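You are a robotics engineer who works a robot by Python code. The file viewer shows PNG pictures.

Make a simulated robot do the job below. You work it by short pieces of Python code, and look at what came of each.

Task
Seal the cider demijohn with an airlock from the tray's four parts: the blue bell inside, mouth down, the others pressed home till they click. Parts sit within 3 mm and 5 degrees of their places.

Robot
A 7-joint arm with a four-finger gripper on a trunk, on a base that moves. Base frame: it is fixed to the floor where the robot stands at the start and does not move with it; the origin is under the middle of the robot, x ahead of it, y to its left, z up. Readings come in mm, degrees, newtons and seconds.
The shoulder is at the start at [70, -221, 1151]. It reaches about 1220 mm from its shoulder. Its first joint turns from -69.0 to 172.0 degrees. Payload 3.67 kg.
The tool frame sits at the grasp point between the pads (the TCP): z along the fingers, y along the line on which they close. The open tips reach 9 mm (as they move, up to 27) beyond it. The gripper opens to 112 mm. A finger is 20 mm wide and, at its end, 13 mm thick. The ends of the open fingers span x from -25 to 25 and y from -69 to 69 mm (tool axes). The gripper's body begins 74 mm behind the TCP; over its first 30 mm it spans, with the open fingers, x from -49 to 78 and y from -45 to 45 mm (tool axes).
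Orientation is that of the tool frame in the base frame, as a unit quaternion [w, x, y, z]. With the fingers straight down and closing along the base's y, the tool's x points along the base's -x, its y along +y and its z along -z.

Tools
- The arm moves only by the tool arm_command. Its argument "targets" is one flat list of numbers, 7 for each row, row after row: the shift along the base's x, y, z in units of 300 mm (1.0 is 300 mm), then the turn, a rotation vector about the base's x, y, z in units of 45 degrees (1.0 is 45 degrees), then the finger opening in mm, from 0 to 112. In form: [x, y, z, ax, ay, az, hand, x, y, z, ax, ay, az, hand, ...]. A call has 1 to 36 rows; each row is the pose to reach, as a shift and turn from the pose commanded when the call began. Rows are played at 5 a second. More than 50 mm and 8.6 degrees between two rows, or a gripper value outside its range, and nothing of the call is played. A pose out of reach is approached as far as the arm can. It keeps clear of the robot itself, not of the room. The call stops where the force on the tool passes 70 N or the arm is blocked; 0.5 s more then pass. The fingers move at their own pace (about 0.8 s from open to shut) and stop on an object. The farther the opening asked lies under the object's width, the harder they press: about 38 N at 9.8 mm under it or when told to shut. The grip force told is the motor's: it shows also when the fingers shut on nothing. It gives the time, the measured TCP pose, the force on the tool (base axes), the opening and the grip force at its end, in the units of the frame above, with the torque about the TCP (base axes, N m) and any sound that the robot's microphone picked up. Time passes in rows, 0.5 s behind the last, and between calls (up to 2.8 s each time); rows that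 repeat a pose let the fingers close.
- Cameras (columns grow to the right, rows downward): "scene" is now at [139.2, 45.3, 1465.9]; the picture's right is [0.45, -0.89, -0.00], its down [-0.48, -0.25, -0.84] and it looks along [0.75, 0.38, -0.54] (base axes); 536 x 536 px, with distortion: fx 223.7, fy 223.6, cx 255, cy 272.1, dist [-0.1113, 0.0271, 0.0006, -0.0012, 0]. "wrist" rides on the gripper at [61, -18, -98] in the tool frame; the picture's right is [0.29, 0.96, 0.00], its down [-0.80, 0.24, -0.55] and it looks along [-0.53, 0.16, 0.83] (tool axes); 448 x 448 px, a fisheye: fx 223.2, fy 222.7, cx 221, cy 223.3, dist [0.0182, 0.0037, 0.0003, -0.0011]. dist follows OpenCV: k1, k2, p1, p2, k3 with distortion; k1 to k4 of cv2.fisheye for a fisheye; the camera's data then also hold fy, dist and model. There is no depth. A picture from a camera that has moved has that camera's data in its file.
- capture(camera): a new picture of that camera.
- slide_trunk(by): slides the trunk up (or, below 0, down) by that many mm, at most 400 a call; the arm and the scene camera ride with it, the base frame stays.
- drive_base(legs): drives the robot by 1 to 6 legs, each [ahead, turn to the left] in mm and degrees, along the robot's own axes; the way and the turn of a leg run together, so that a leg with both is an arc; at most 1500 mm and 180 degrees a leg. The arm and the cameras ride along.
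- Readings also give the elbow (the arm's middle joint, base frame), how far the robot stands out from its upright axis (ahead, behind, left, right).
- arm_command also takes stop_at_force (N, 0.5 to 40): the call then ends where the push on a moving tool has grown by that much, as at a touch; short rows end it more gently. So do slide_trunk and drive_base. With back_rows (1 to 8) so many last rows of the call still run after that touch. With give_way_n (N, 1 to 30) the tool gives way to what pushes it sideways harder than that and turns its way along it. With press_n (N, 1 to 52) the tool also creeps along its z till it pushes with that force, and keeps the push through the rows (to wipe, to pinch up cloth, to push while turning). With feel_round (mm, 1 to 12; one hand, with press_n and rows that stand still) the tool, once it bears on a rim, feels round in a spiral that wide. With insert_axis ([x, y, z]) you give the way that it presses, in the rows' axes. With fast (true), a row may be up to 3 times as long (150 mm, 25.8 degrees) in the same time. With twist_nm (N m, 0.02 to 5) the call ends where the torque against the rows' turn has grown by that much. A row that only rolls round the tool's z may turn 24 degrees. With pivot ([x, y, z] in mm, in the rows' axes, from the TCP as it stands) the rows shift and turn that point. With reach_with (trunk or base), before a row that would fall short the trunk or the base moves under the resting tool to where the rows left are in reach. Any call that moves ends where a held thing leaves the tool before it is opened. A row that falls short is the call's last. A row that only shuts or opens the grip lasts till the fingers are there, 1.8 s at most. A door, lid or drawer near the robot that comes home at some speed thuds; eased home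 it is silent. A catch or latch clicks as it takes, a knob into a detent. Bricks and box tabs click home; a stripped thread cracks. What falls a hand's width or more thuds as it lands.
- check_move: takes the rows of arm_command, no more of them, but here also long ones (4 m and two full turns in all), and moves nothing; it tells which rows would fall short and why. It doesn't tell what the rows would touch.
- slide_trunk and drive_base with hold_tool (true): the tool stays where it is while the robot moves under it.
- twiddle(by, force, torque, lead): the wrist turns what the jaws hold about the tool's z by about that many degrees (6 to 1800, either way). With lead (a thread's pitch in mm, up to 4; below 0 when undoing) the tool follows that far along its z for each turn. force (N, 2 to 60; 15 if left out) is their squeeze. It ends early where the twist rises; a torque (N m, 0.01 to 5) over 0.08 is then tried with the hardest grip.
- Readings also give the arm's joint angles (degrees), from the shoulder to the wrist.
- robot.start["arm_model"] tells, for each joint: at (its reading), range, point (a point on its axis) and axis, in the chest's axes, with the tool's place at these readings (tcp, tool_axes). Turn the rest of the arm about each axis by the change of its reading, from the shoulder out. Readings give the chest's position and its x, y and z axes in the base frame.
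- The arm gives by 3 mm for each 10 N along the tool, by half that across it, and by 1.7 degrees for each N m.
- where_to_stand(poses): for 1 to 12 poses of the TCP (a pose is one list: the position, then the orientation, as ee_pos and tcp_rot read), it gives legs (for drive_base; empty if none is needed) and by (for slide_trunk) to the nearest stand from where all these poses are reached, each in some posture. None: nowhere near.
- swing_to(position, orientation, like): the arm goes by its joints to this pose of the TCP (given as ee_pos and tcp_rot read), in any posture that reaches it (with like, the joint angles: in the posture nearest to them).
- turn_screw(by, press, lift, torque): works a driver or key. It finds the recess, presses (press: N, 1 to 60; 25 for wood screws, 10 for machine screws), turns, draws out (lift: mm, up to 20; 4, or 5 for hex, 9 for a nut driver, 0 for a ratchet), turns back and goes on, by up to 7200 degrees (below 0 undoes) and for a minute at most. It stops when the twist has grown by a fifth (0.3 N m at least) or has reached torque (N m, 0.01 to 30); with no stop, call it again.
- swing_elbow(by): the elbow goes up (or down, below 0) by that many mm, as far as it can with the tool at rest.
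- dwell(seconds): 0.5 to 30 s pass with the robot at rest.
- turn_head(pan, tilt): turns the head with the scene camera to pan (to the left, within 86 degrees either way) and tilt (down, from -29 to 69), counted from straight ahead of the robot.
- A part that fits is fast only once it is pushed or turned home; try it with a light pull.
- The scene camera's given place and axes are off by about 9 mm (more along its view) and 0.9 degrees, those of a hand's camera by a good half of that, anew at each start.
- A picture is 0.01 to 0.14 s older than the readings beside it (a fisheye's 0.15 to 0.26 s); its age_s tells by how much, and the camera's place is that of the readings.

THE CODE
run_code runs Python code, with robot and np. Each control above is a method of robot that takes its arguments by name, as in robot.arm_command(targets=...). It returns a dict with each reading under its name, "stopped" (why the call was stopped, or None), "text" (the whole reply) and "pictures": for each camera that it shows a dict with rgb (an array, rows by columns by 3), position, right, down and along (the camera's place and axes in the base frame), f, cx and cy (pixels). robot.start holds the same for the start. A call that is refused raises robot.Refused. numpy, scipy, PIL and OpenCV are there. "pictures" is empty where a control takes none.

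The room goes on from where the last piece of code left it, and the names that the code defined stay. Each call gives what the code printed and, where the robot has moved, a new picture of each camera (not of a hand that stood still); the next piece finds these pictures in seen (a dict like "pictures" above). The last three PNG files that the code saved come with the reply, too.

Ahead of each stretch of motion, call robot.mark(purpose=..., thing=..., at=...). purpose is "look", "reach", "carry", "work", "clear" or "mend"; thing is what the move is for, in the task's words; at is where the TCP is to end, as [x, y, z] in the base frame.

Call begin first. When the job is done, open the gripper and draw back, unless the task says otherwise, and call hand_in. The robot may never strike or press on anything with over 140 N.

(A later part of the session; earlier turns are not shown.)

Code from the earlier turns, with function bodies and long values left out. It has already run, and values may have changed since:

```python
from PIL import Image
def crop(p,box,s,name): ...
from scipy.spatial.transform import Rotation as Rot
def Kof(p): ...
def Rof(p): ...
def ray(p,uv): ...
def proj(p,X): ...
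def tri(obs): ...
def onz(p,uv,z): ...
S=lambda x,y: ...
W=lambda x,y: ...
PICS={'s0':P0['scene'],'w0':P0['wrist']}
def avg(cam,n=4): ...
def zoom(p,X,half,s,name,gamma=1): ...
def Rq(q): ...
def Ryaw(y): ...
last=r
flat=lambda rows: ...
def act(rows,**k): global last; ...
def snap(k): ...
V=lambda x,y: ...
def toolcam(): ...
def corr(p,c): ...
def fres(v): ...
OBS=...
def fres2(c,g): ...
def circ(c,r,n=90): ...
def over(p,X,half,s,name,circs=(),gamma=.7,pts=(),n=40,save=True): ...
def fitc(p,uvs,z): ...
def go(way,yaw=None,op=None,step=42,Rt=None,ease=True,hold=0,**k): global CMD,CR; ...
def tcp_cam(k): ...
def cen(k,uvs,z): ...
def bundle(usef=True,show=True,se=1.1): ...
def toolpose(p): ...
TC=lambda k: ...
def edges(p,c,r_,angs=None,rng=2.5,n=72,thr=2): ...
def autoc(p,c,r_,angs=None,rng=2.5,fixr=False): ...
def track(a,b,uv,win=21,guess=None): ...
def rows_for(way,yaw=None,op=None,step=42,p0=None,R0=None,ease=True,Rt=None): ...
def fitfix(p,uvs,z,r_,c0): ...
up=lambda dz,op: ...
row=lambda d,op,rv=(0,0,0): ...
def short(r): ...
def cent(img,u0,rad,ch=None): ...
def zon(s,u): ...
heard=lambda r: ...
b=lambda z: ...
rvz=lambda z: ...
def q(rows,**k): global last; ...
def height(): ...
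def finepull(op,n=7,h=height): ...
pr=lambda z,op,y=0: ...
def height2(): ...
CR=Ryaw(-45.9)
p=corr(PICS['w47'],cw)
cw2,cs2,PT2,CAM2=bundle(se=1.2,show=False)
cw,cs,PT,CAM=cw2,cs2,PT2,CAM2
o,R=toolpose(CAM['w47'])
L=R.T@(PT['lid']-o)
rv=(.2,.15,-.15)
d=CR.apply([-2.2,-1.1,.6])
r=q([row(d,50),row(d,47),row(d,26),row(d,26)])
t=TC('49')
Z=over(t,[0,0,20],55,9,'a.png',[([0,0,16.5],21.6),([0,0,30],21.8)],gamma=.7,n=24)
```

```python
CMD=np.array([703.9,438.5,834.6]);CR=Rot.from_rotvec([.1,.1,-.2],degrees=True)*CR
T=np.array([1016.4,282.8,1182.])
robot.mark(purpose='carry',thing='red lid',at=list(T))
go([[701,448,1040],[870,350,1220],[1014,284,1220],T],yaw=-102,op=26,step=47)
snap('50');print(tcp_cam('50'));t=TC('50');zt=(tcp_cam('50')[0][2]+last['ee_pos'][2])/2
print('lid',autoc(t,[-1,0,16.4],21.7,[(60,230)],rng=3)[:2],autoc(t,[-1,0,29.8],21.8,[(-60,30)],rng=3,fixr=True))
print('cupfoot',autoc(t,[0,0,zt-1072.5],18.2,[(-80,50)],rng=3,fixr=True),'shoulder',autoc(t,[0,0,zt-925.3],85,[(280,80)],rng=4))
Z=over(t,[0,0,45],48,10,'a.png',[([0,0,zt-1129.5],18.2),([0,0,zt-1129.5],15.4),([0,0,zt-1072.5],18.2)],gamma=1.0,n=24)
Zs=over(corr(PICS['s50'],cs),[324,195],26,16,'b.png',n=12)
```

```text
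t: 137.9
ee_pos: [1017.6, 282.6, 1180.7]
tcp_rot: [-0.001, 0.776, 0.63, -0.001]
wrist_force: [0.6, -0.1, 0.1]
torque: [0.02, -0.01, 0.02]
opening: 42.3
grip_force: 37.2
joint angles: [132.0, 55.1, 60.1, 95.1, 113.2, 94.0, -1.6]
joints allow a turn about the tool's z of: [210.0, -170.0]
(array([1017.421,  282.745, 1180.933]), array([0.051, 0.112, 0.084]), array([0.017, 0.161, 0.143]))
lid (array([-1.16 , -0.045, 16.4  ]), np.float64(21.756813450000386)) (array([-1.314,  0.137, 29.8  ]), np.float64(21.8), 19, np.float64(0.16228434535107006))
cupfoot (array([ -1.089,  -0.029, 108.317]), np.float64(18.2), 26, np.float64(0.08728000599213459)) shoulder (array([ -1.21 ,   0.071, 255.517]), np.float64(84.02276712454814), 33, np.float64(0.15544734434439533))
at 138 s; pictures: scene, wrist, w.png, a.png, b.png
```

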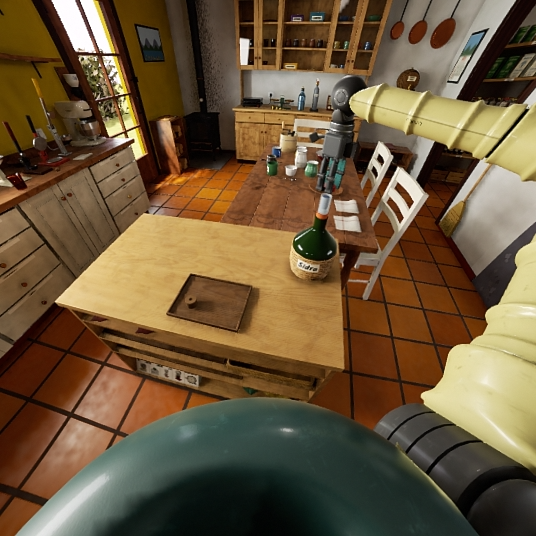

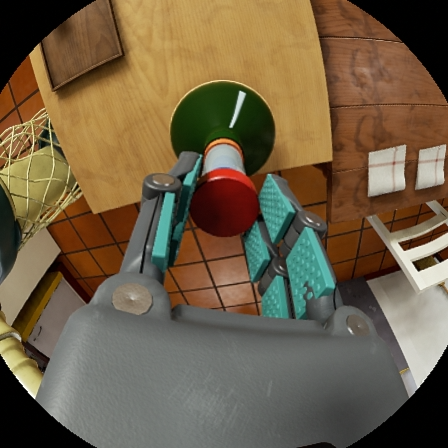

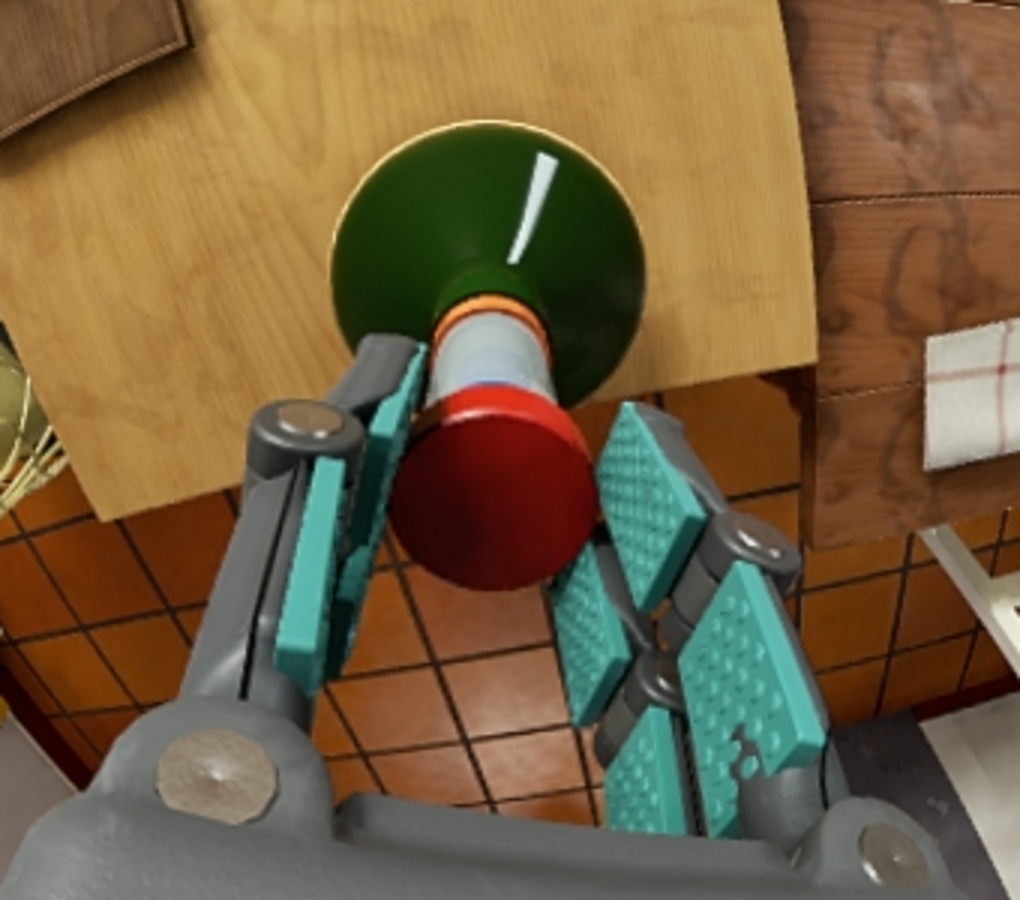

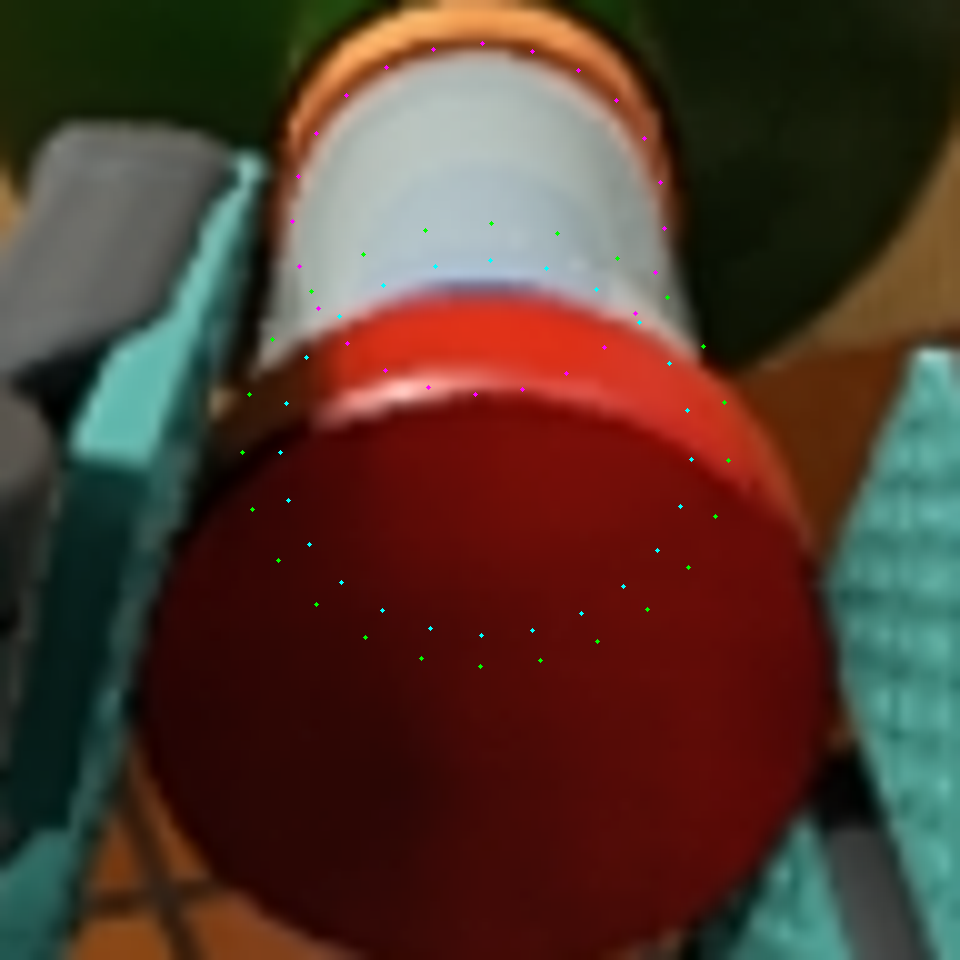

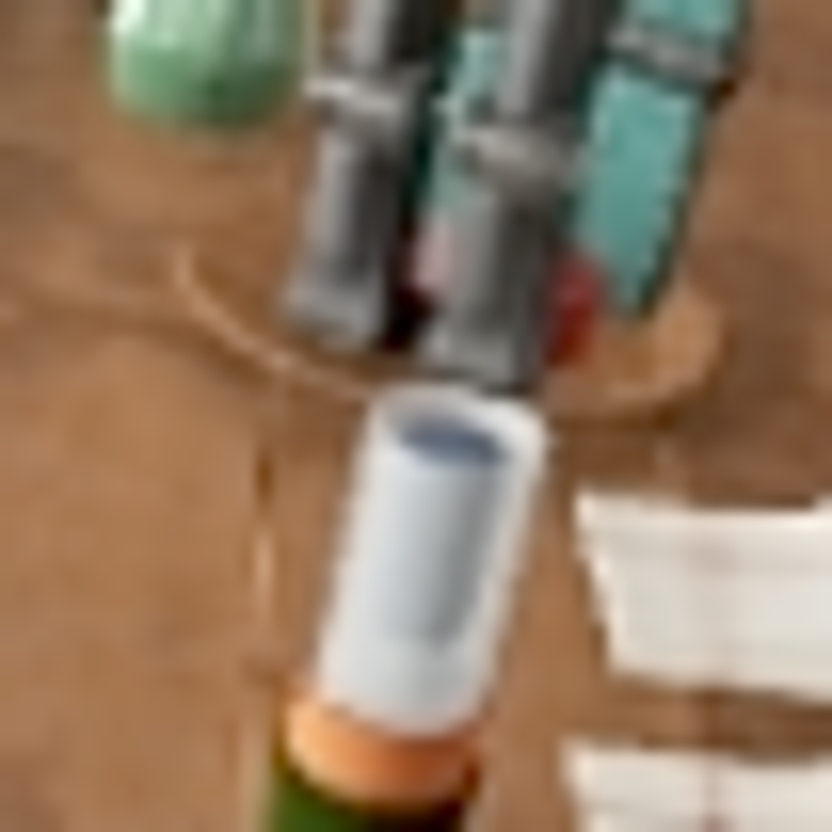

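```python
d=CR.apply([-.3,.1,0])
robot.mark(purpose='work',thing='red lid',at=[1017.3,282.5,1149])
r=q([row(d+[0,0,-z],26) for z in np.r_[4,9,13,np.arange(16,41,1.5)]],stop_at_force=7)
snap('51');print(tcp_cam('51'));t=TC('51');zt=(tcp_cam('51')[0][2]+last['ee_pos'][2])/2
print('lid',autoc(t,[-1,0,16.4],21.7,[(60,230)],rng=3)[:2],autoc(t,[-1,0,29.8],21.8,[(-60,30)],rng=3,fixr=True))
print('cupfoot',autoc(t,[0,0,zt-1072.5],18.2,[(-80,50)],rng=3,fixr=True))
Z=over(t,[0,0,35],48,10,'a.png',gamma=.8,n=24)
Zs=over(corr(PICS['s51'],cs),[324,195],26,16,'b.png',n=12)
```

```text
141.5 [1017.8, 284.5, 1152.0] F [1.4, -0.9, 1.4] None M [-0.02, -0.05, 0.01] tilt [-0.07  0.09  0.14] stopped in row 16: the force on the tool changed by as much as was asked; the commanded pose now lies on the row's line, as far along as the tool got
   EXTRA {'stopped in row 16': "the force on the tool changed by as much as was asked; the commanded pose now lies on the row's line, as far along as the tool got"}
(array([1016.1  ,  283.476, 1152.912]), array([0.069, 0.133, 0.098]), array([-0.072,  0.089,  0.143]))
lid (array([-1.144,  0.005, 16.4  ]), np.float64(21.744845101120568)) (array([-1.477,  0.189, 29.8  ]), np.float64(21.8), 19, np.float64(0.0658198103549168))
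cupfoot (array([-1.301,  0.148, 79.956]), np.float64(18.2), 27, np.float64(0.09085651619841073))
at 142 s; pictures: scene, wrist, w.png, a.png, b.png
```

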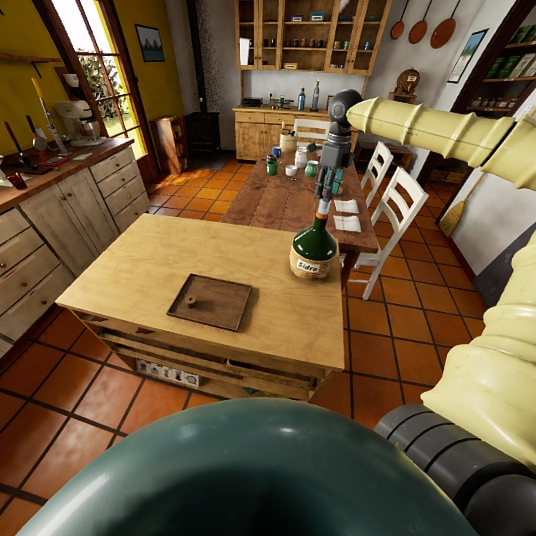

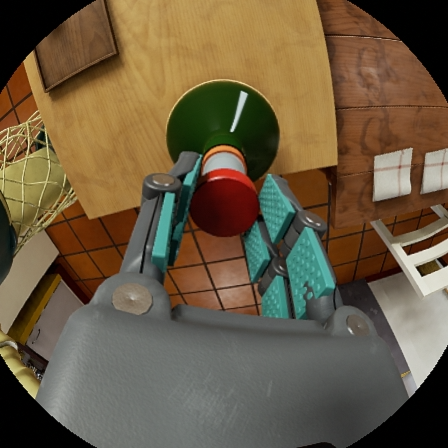

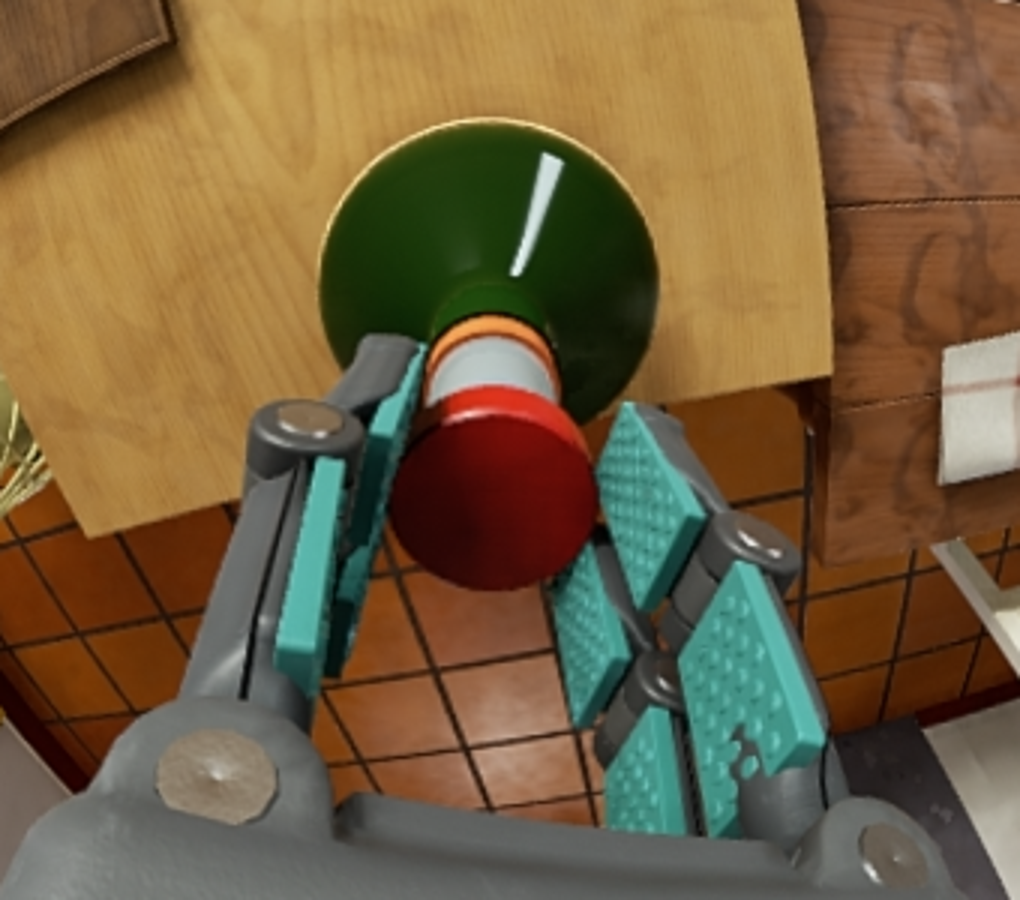

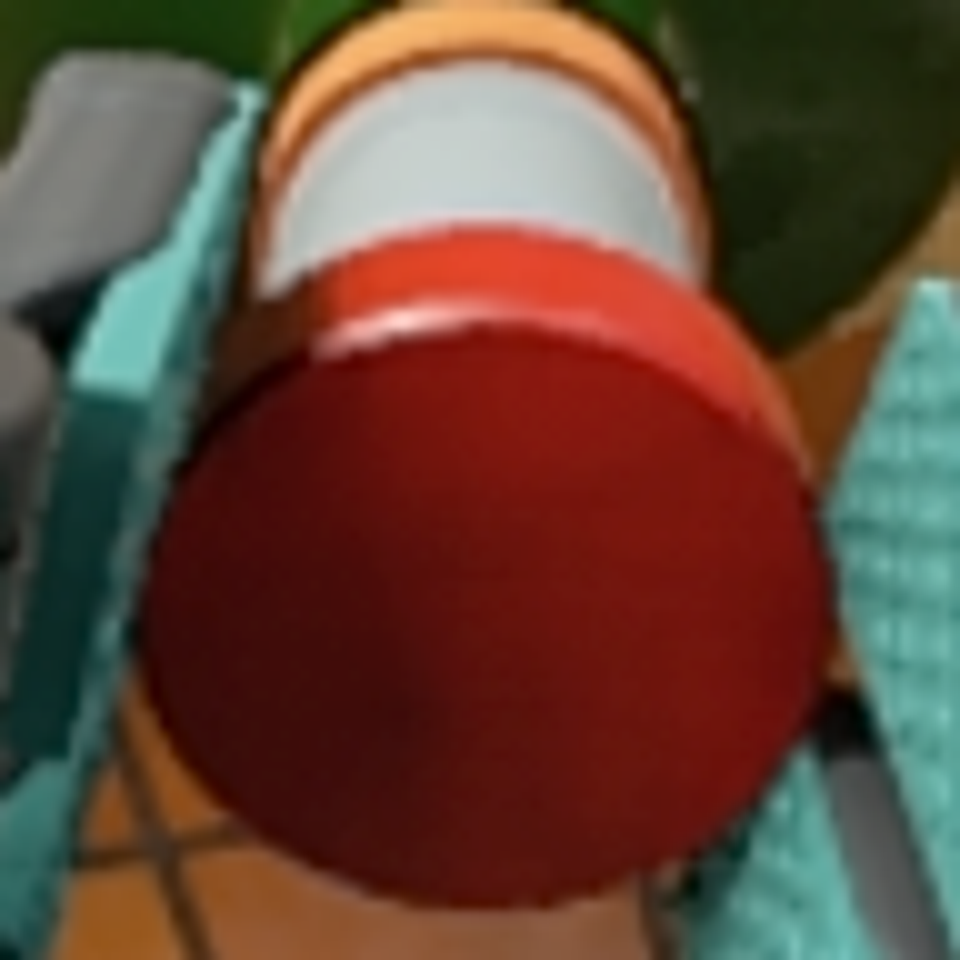

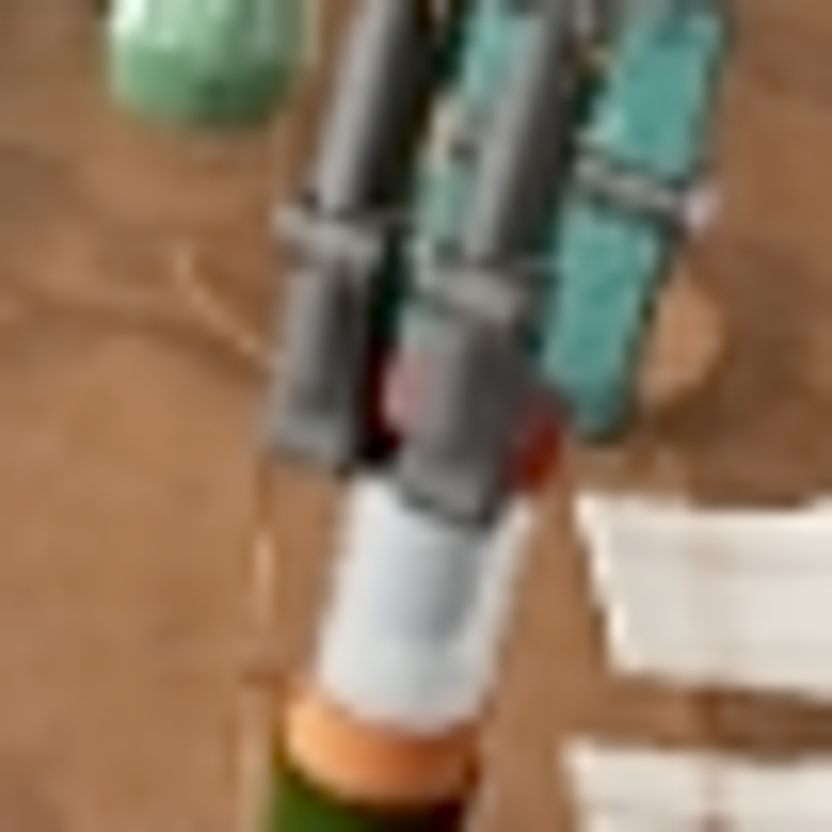

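```python
def height3():
    t=dict(corr(toolcam(),cw),rgb=avg('wrist',3)['rgb']);o=autoc(t,[0,0,227],84,[(260,90)],rng=4)
    return round((84/o[1]-1)*331,2)
h0=height3();print(h0)
t=TC('50');o=autoc(t,[0,0,256],84,[(260,90)],rng=4);print('50:',256+(84/o[1]-1)*360)
t=TC('46');o=autoc(t,[0,0,232],84,[(280,90)],rng=4);print('46:',232+(84/o[1]-1)*336)
pl=lambda z,op,y=0:row([.11*z+y,-.02*z-y,-z],op,(-.006*z,.012*z,0))
r=q([pl(z,26,.15) for z in (2,4,6,8,9,9)]);print(height3()-h0)
snap('52');t=TC('52')
print('lid',autoc(t,[-1,0,16.4],21.7,[(60,230)],rng=3)[:2],autoc(t,[-1,0,29.8],21.8,[(-60,30)],rng=3,fixr=True))
```

```text
0.24
50: 254.56534954667904
46: 230.1836501219838
142.8 [1017.6, 282.2, 1151.6] F [2.3, -0.6, 18.3] None M [-0.12, -0.05, -0.01] tilt [ 0.23 -0.11  0.07] None
   EXTRA {'heard': 'snap'}
-1.93
lid (array([-1.204,  0.127, 16.4  ]), np.float64(21.64275704169229)) (array([-1.472,  0.192, 29.8  ]), np.float64(21.8), 19, np.float64(0.0682649188803488))
at 143 s; pictures: scene, wrist, w.png
```

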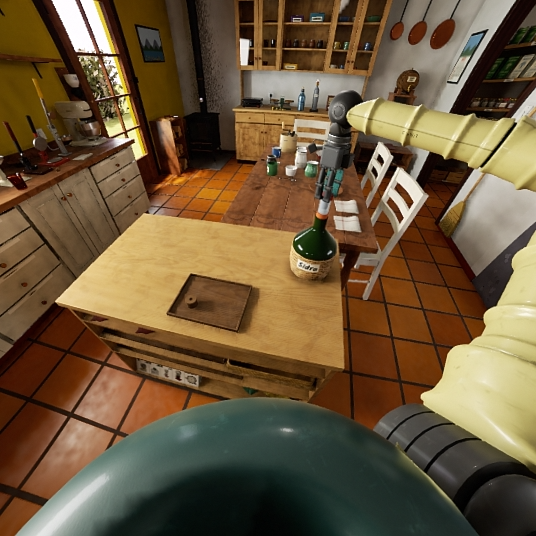

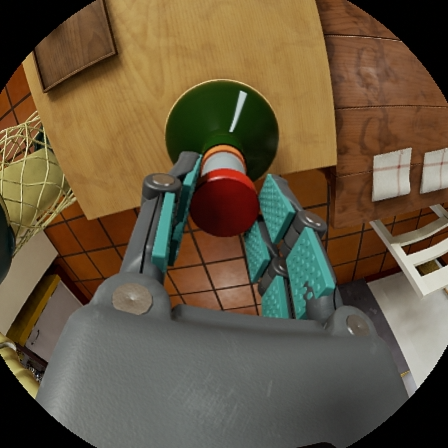

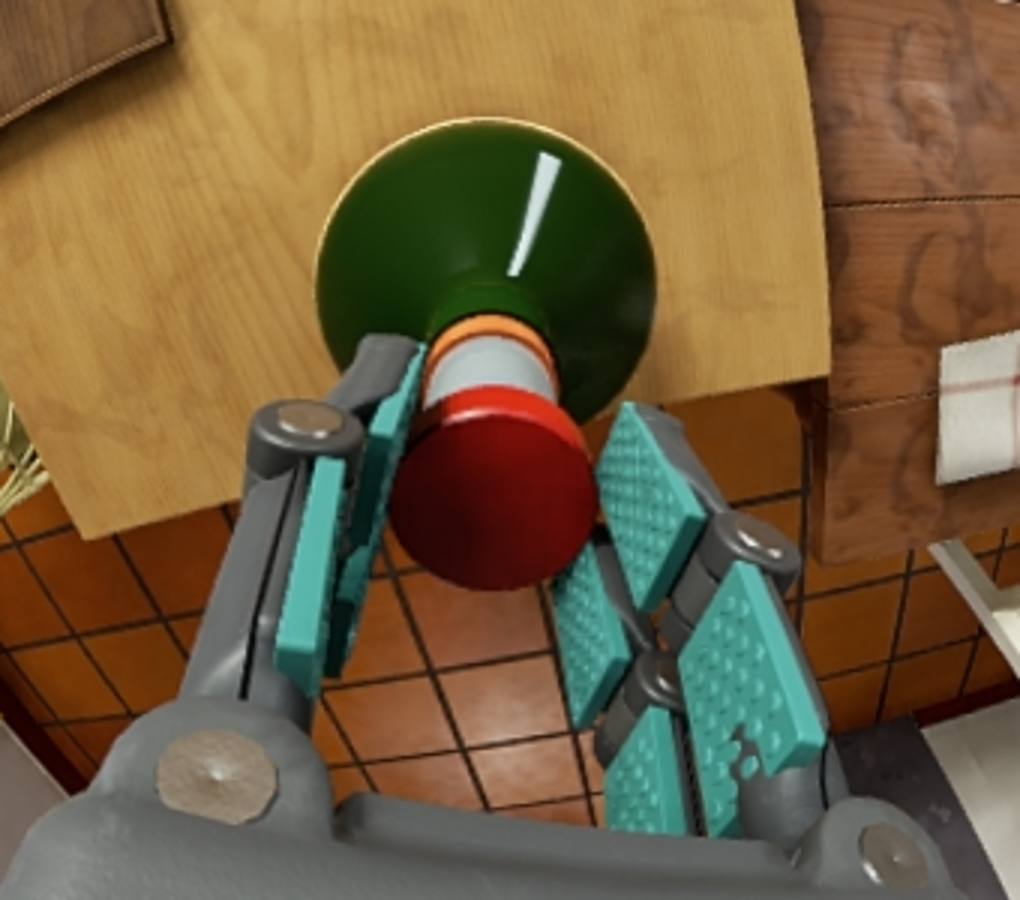

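```python
h0=height3()
r=q([pl(-z,26) for z in (3,6,8.5,10,11,11,11,11)]);print(height3()-h0)
```

```text
144.5 [1017.0, 282.0, 1153.3] F [0.9, 1.9, -0.7] [-0.09, 0.66, -0.3] M [0.03, 0.02, 0.03] tilt [0.11 0.23 0.07] None
   EXTRA {'heard': 'pop'}
3.0999999999999996
at 145 s; pictures: scene, wrist
```

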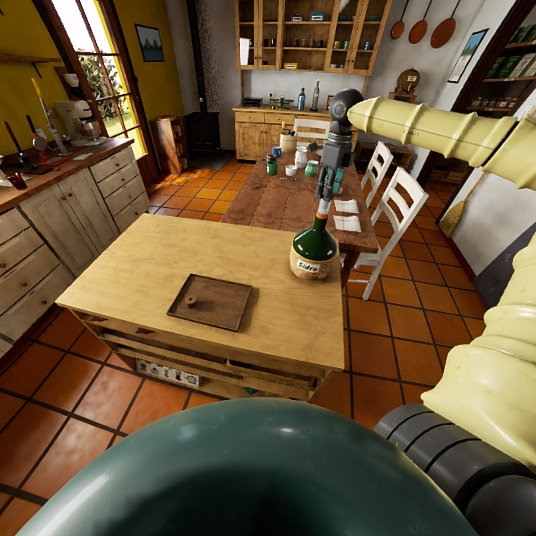

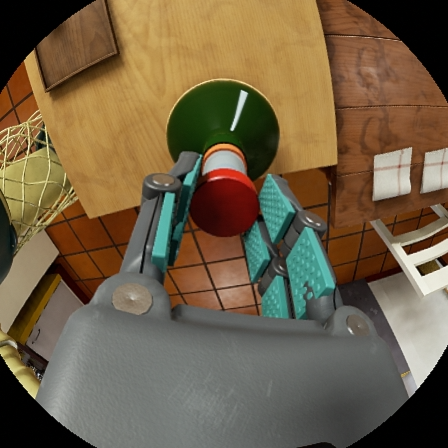

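```python
snap('53')
for k in ('51','52','53'):
    t=TC(k);print(k,'cupfoot',autoc(t,[-1,0,80],18.2,[(-80,50)],rng=2,fixr=True)[0],'bungfoot',autoc(t,[-1,0,99],20,[(-80,50)],rng=2,fixr=True)[0],autoc(t,[0,0,227],84,[(260,90)],rng=4)[:2])
ims=[over(TC(k),[224,160],24,10,'',gamma=.6,save=False) for k in ('51','52','53')]
ims2=[over(corr(PICS['s'+k],cs),[322,208],16,15,'',gamma=.7,save=False) for k in ('51','52','53')]
Image.fromarray(np.vstack([np.hstack(ims),np.hstack(ims2)])).save('a.png')
```

```text
51 cupfoot [-1.317  0.133 80.   ] bungfoot [-1.501  0.229 99.   ] (array([ -1.293,   0.404, 227.   ]), np.float64(83.9300392884748))
52 cupfoot [-1.184 -0.285 80.   ] bungfoot [-1.353 -0.229 99.   ] (array([ -1.849,  -0.833, 227.   ]), np.float64(84.42446494867342))
53 cupfoot [ 0.319 -0.05  80.   ] bungfoot [ 0.216  0.025 99.   ] (array([ -0.195,   0.2  , 227.   ]), np.float64(83.60116896459415))
at 145 s; pictures: w.png, a.png
```

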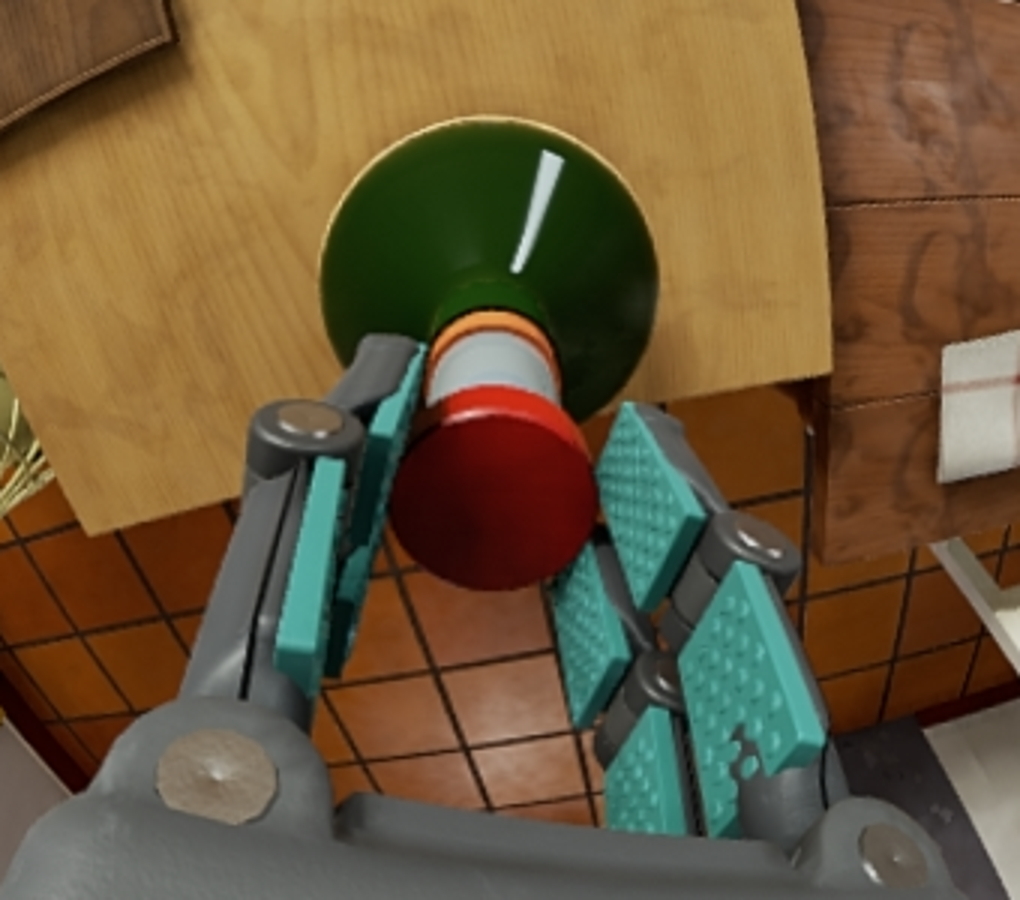

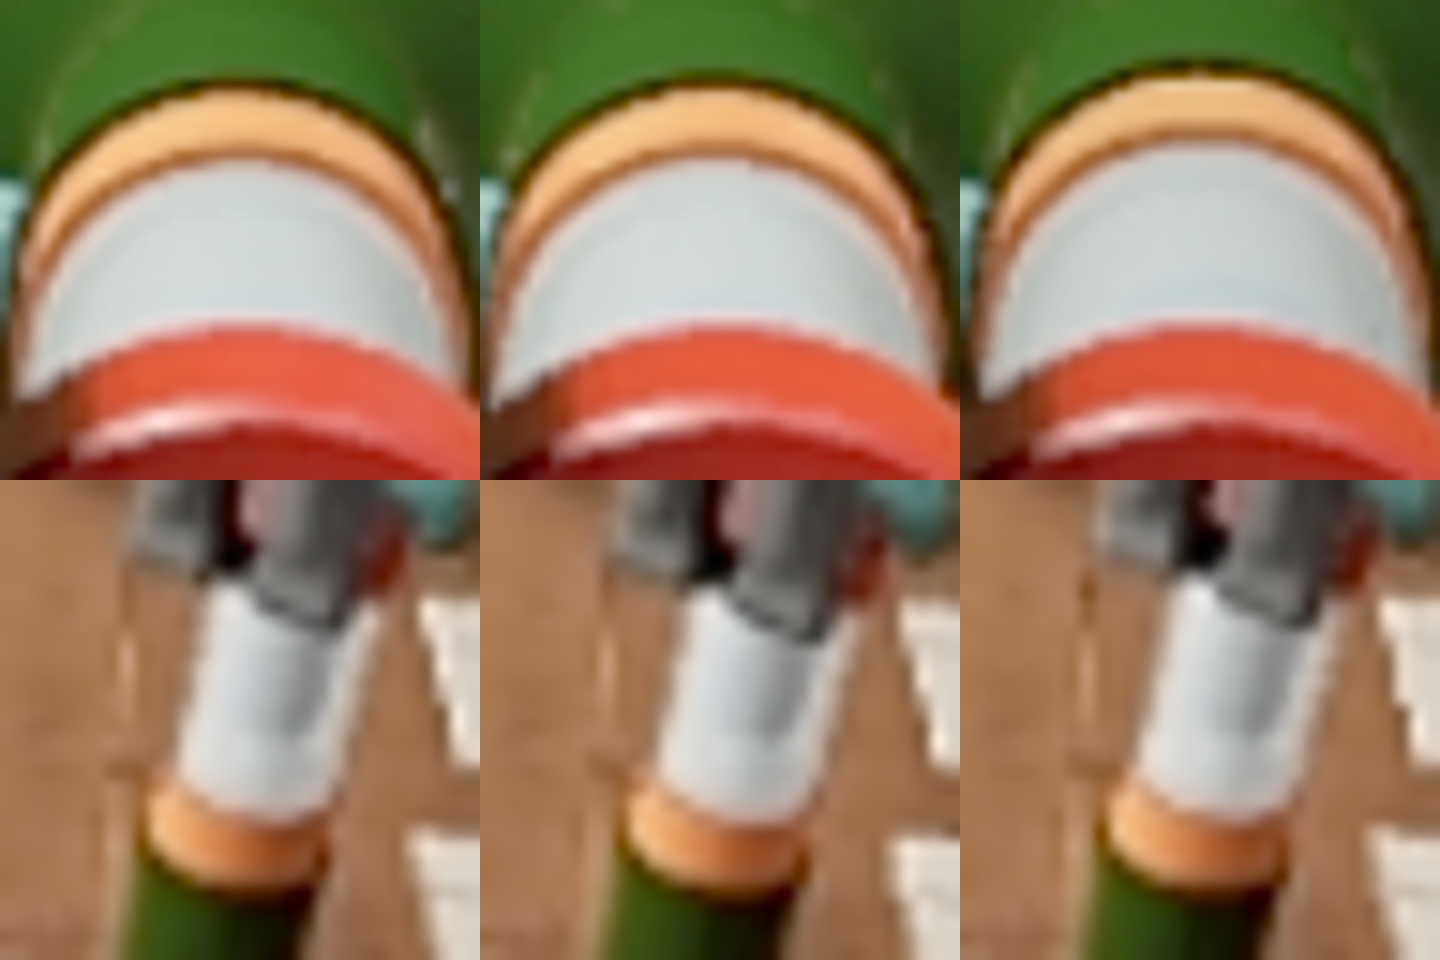

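```python
robot.mark(purpose='mend',thing='red lid',at=[1017.3,282.5,1151])
d=np.array([0,.4,0])
r=q([row(d+[0,0,z],26) for z in (4,9,13,14,12,9,7,5,3,1,-.5,-2,-3.5,-5,-6.5,-8)],stop_at_force=7)
h=height3();print(h)
if h<2:
    r=q([pl(z,26) for z in (2,4,6,8,9,9)]);print(height3())
    dz=(r['wrist_force'][2]-4)/2.3
    r=q([pl(-z,26) for z in (dz*.35,dz*.7,dz,dz,dz)]);print(height3())
```

```text
148.2 [1017.9, 283.3, 1153.6] F [0.6, -1.5, 2.9] None M [-0.04, -0.03, 0.0] tilt [0.09 0.07 0.07] stopped in row 16: the force on the tool changed by as much as was asked; the commanded pose now lies on the row's line, as far along as the tool got
   EXTRA {'stopped in row 16': "the force on the tool changed by as much as was asked; the commanded pose now lies on the row's line, as far along as the tool got"}
-0.03
149.4 [1018.5, 284.0, 1151.8] F [1.8, -0.7, 15.3] None M [-0.05, -0.08, 0.03] tilt [ 0.07 -0.09  0.07] None
   EXTRA {'heard': 'snap'}
-1.65
150.5 [1018.6, 284.2, 1151.8] F [0.8, -0.3, 7.4] [0.81, -1.17, 7.11] M [-0.12, -0.03, 0.01] tilt [-0.09 -0.07  0.07] None
-1.52
at 151 s; pictures: scene, wrist
```

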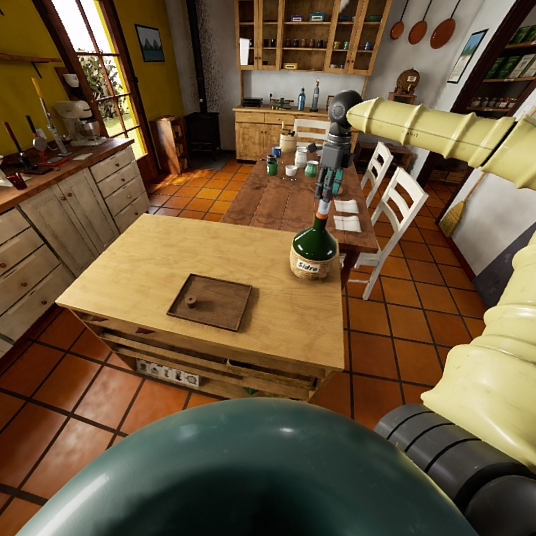

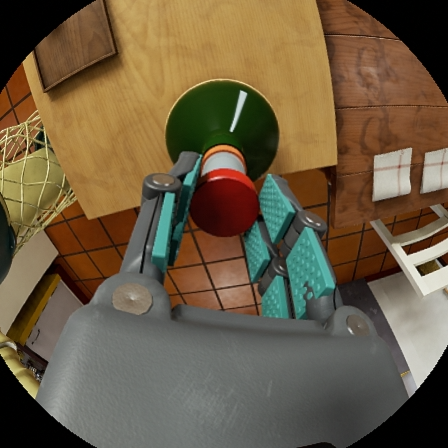

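```python
robot.mark(purpose='work',thing='red lid',at=[1017.8,283,1151.5])
r=q([row([-.08*z,-.05*z,z],26) for z in (1.5,3,3,3)])
dz=float(np.clip((r['mean force'][2]+1.5)/2.2,0,2))
r=q([row([-.08*z,0,z],26) for z in (dz/2,dz,dz,dz)]);print(dz,height3())
```

```text
151.4 [1018.6, 284.2, 1151.8] F [2.9, -0.1, 1.8] [1.9, -0.38, 1.39] M [0.0, -0.15, -0.01] tilt [0.   0.   0.07] None
152.3 [1018.7, 284.1, 1151.8] F [2.4, 0.1, -2.1] [2.1, 0.08, -0.66] M [-0.02, -0.13, 0.0] tilt [0.   0.   0.07] None
1.3136363636363635 -1.64
at 152 s; pictures: scene, wrist
```

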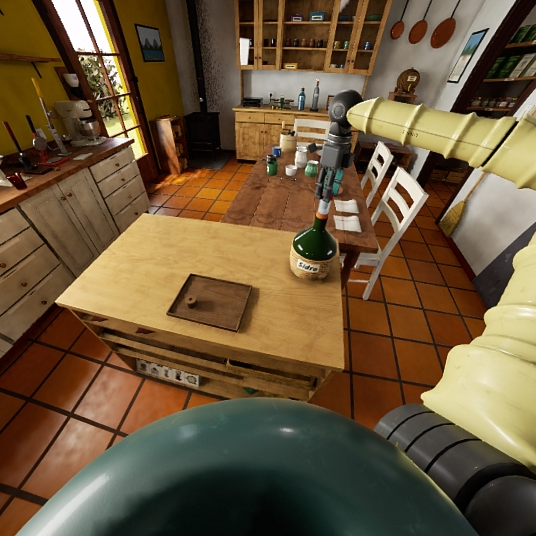

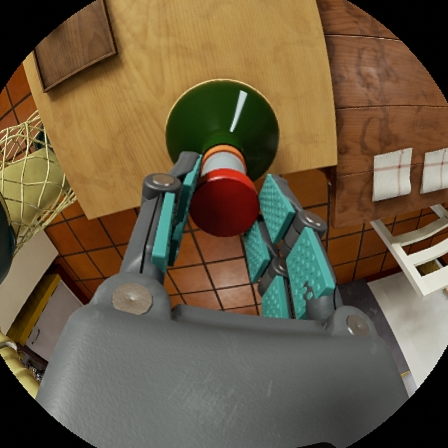

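```python
T=np.array([1000,375,1225.])
robot.mark(purpose='clear',thing='red lid',at=list(T))
d=np.array([.4,0,-.9])
r=q([row(d,26),row(d,70)])
snap('54')
CMD=np.array([1017.8,283,1151.3])
rows=rows_for([[1017.8,284,1215],T],op=70,step=30,p0=CMD,R0=CR)
r=q(rows)
snap('55')
p=corr(PICS['w55'],cw)
Z=over(p,[1017,282,1095],45,11,'a.png',gamma=1.0)
Zs=over(corr(PICS['s55'],cs),[323,206],22,20,'b.png',gamma=1.0)
t=TC('54');print('lid',autoc(t,[-1,0,16.4],21.7,[(60,270)],rng=3)[:2],'cupfoot',autoc(t,[-1,0,79],18.2,[(-80,50)],rng=2,fixr=True)[0],autoc(t,[0,0,227],84,[(260,90)],rng=4)[:2])
```

```text
153.0 [1017.5, 284.0, 1152.8] F [-0.2, 0.4, -0.4] None M [0.02, 0.0, 0.02] tilt [0.   0.   0.07] None
154.9 [999.4, 376.3, 1223.0] F [-0.7, -1.5, -0.5] None M [0.03, 0.03, 0.03] tilt [0.   0.   0.07] None
lid (array([-1.083, -0.087, 16.4  ]), np.float64(21.789664221188914)) cupfoot [-1.096 -0.36  79.   ] (array([ -1.499,  -0.59 , 227.   ]), np.float64(84.24014909212951))
at 155 s; pictures: scene, wrist, w.png, a.png, b.png
```

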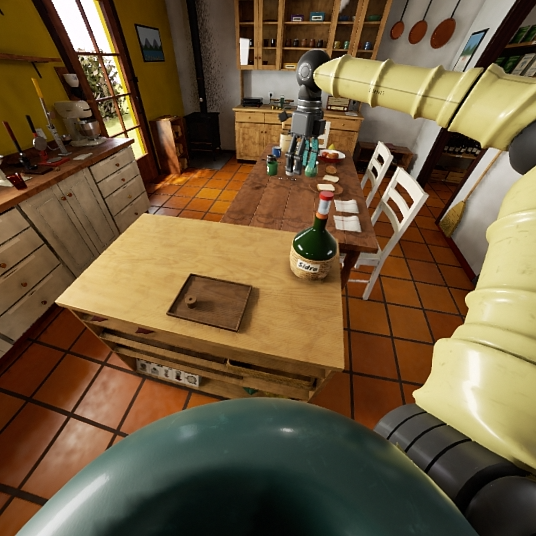

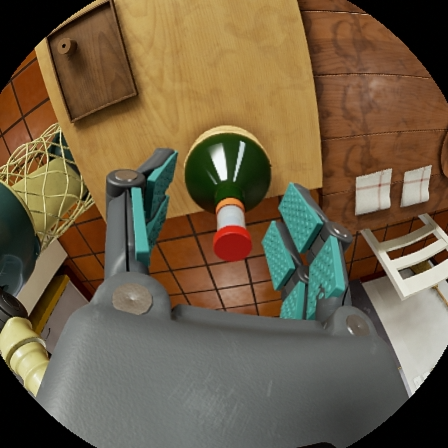

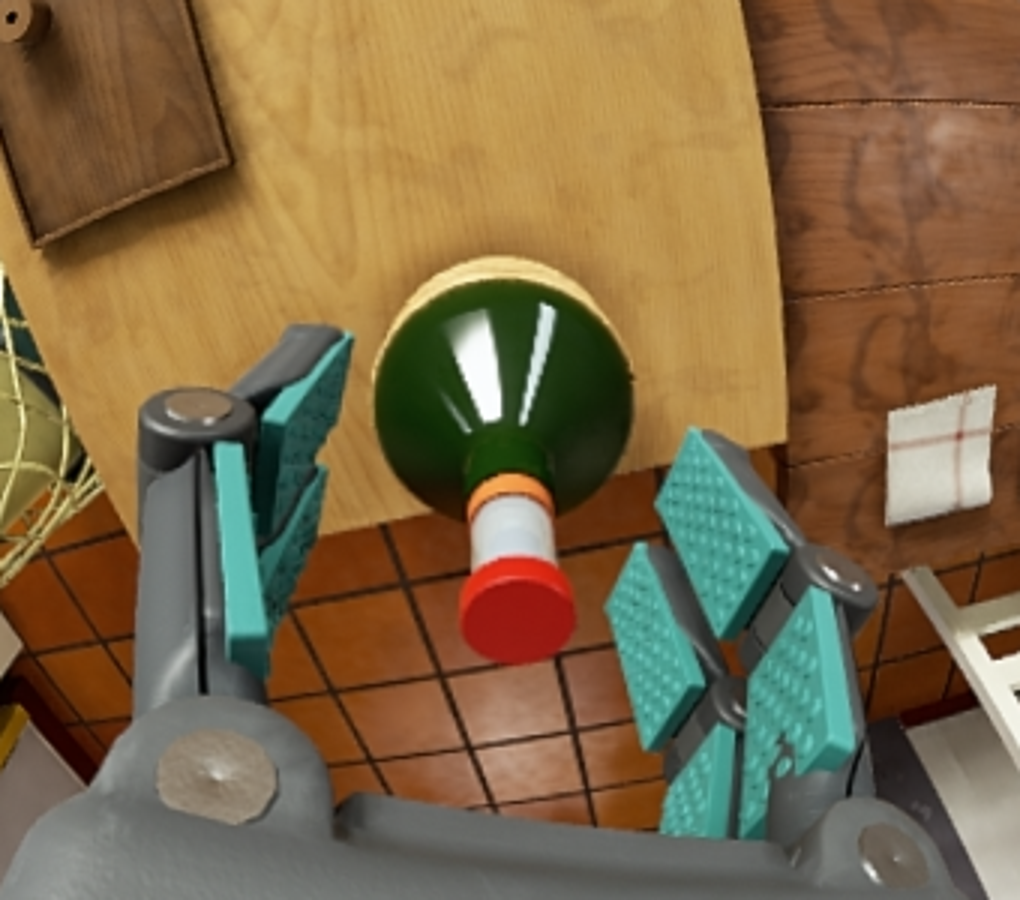

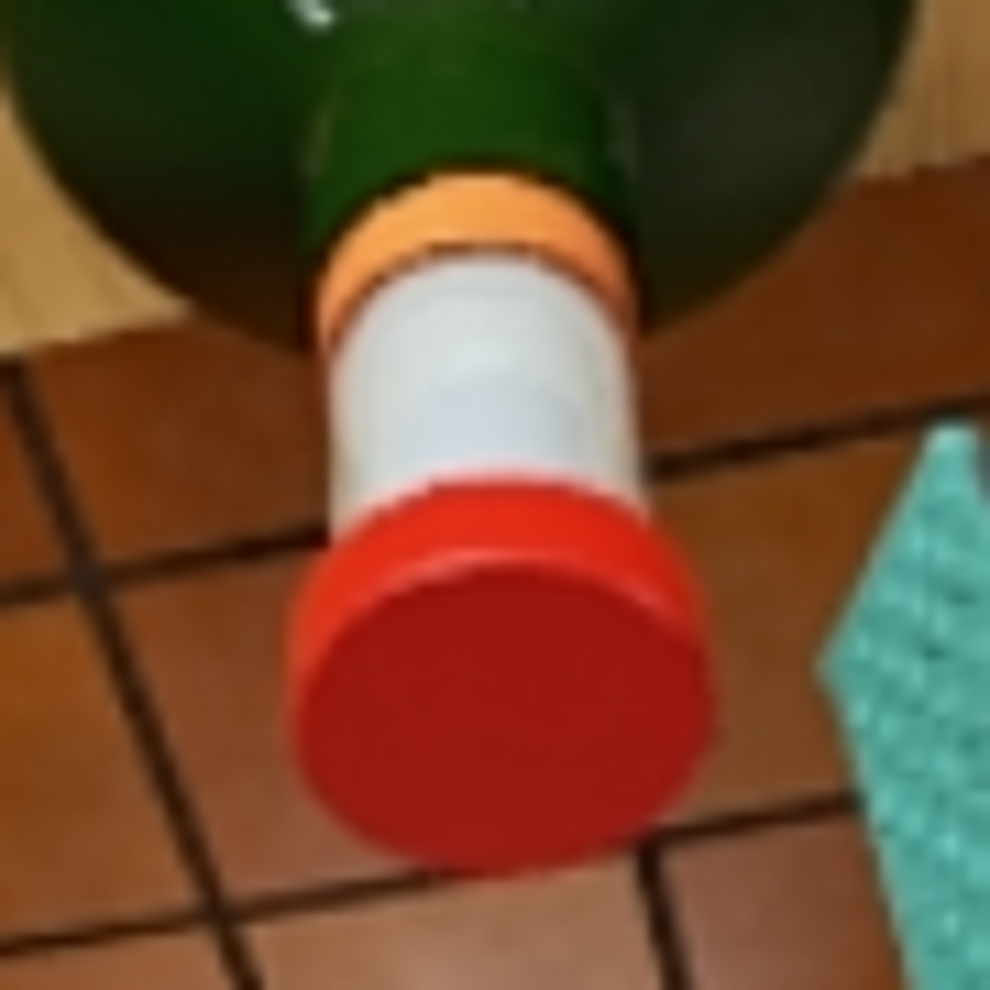

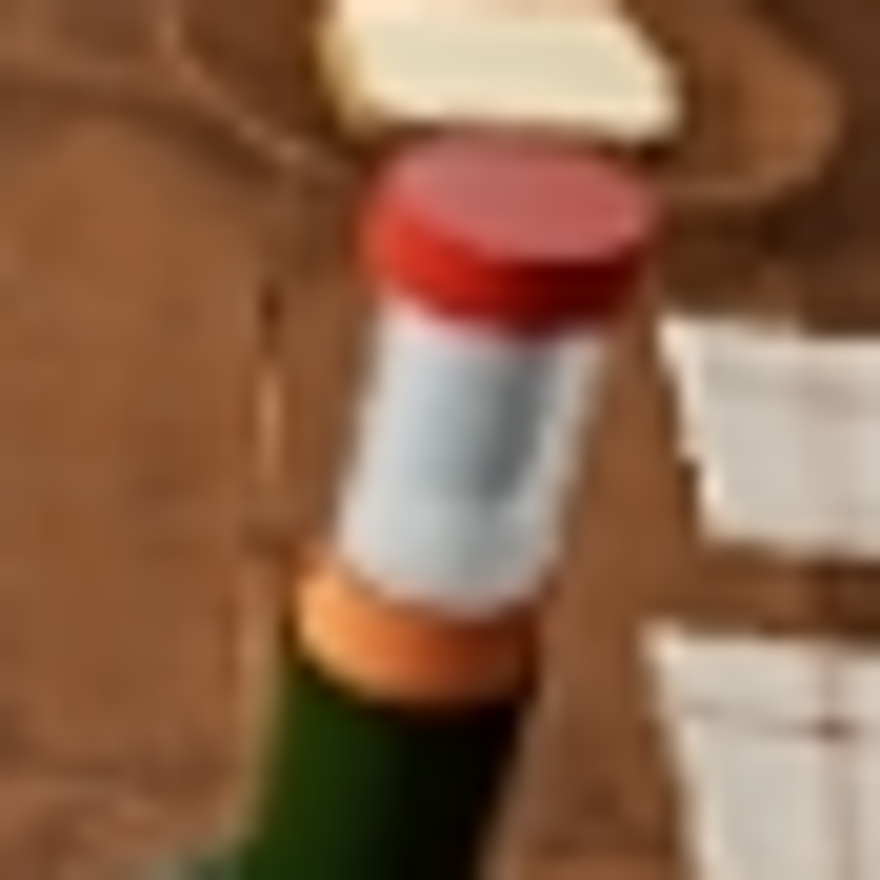

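```python
p=corr(avg('wrist',10),cw)
c=autoc(p,[1017,282.5,1072.5],18.2,[(20,140)],rng=3,fixr=True)[0];print('cup foot',c)
print('bung foot',autoc(p,[c[0],c[1],1053.5],20,[(20,140)],rng=2,fixr=True)[0])
print('lid top',autoc(p,[c[0],c[1],1135],21.7,[(170,350)],rng=3)[:2],'lid foot',autoc(p,[c[0],c[1],1121.6],21.8,[(10,150)],rng=3,fixr=True)[0])
a=p['rgb'].astype(float);g=np.clip(128+(a[...,2]-a[...,0])*8,0,255).astype(np.uint8)
cc=[([c[0],c[1],1084],11.5),([c[0],c[1],1135],21.7),([c[0],c[1],1121.6],21.8),([c[0],c[1],1053.5],20)]
Image.fromarray(np.hstack([over(p,[1017,282,1095],40,9,'',cc,gamma=1,save=False,n=20),over(dict(p,rgb=np.dstack([g]*3)),[1017,282,1095],40,9,'',cc[:1],gamma=1,save=False,n=20)])).save('a.png')
```

```text
cup foot [1015.181  283.723 1072.5  ]
bung foot [1015.3    283.469 1053.5  ]
lid top (array([1015.533,  281.223, 1135.   ]), np.float64(21.005867738035047)) lid foot [1015.813  282.055 1121.6  ]
at 155 s; pictures: a.png
```

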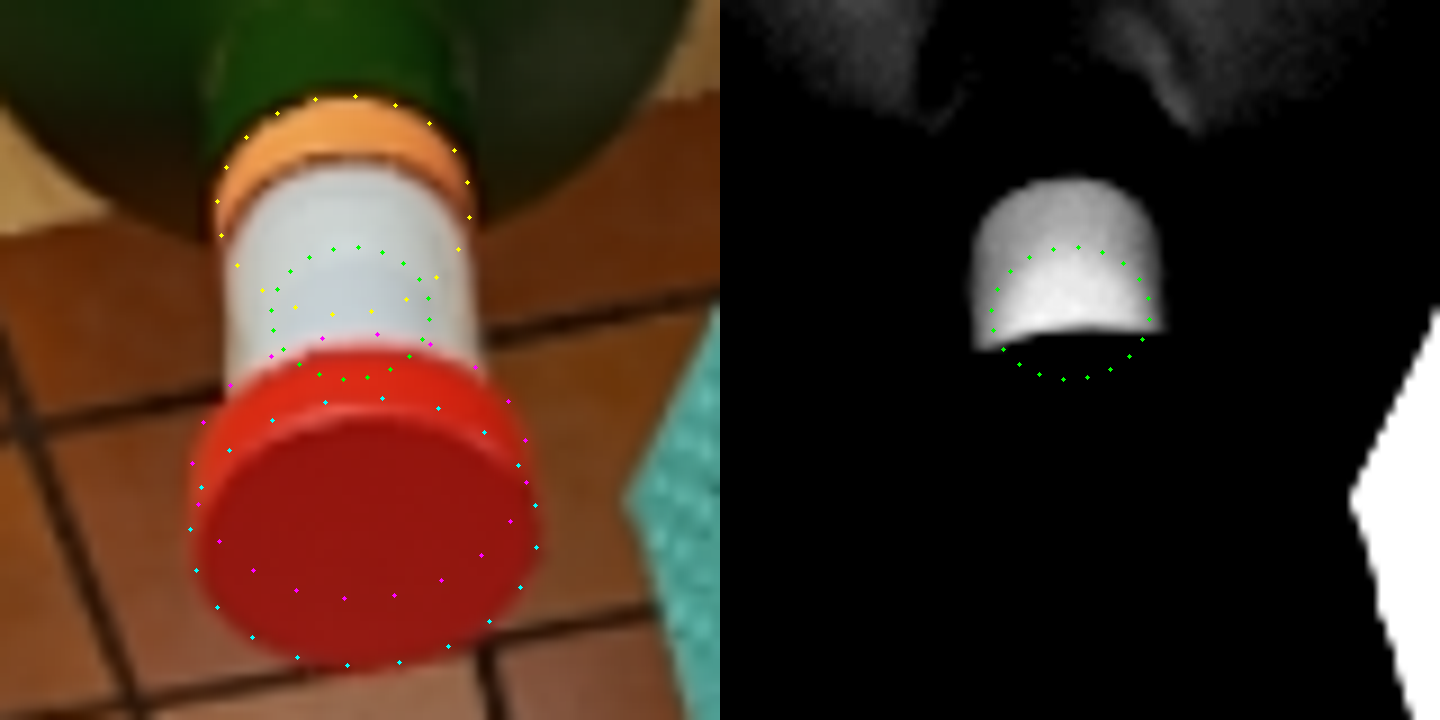

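Request:
hand_in()

```text
Handed in.
```

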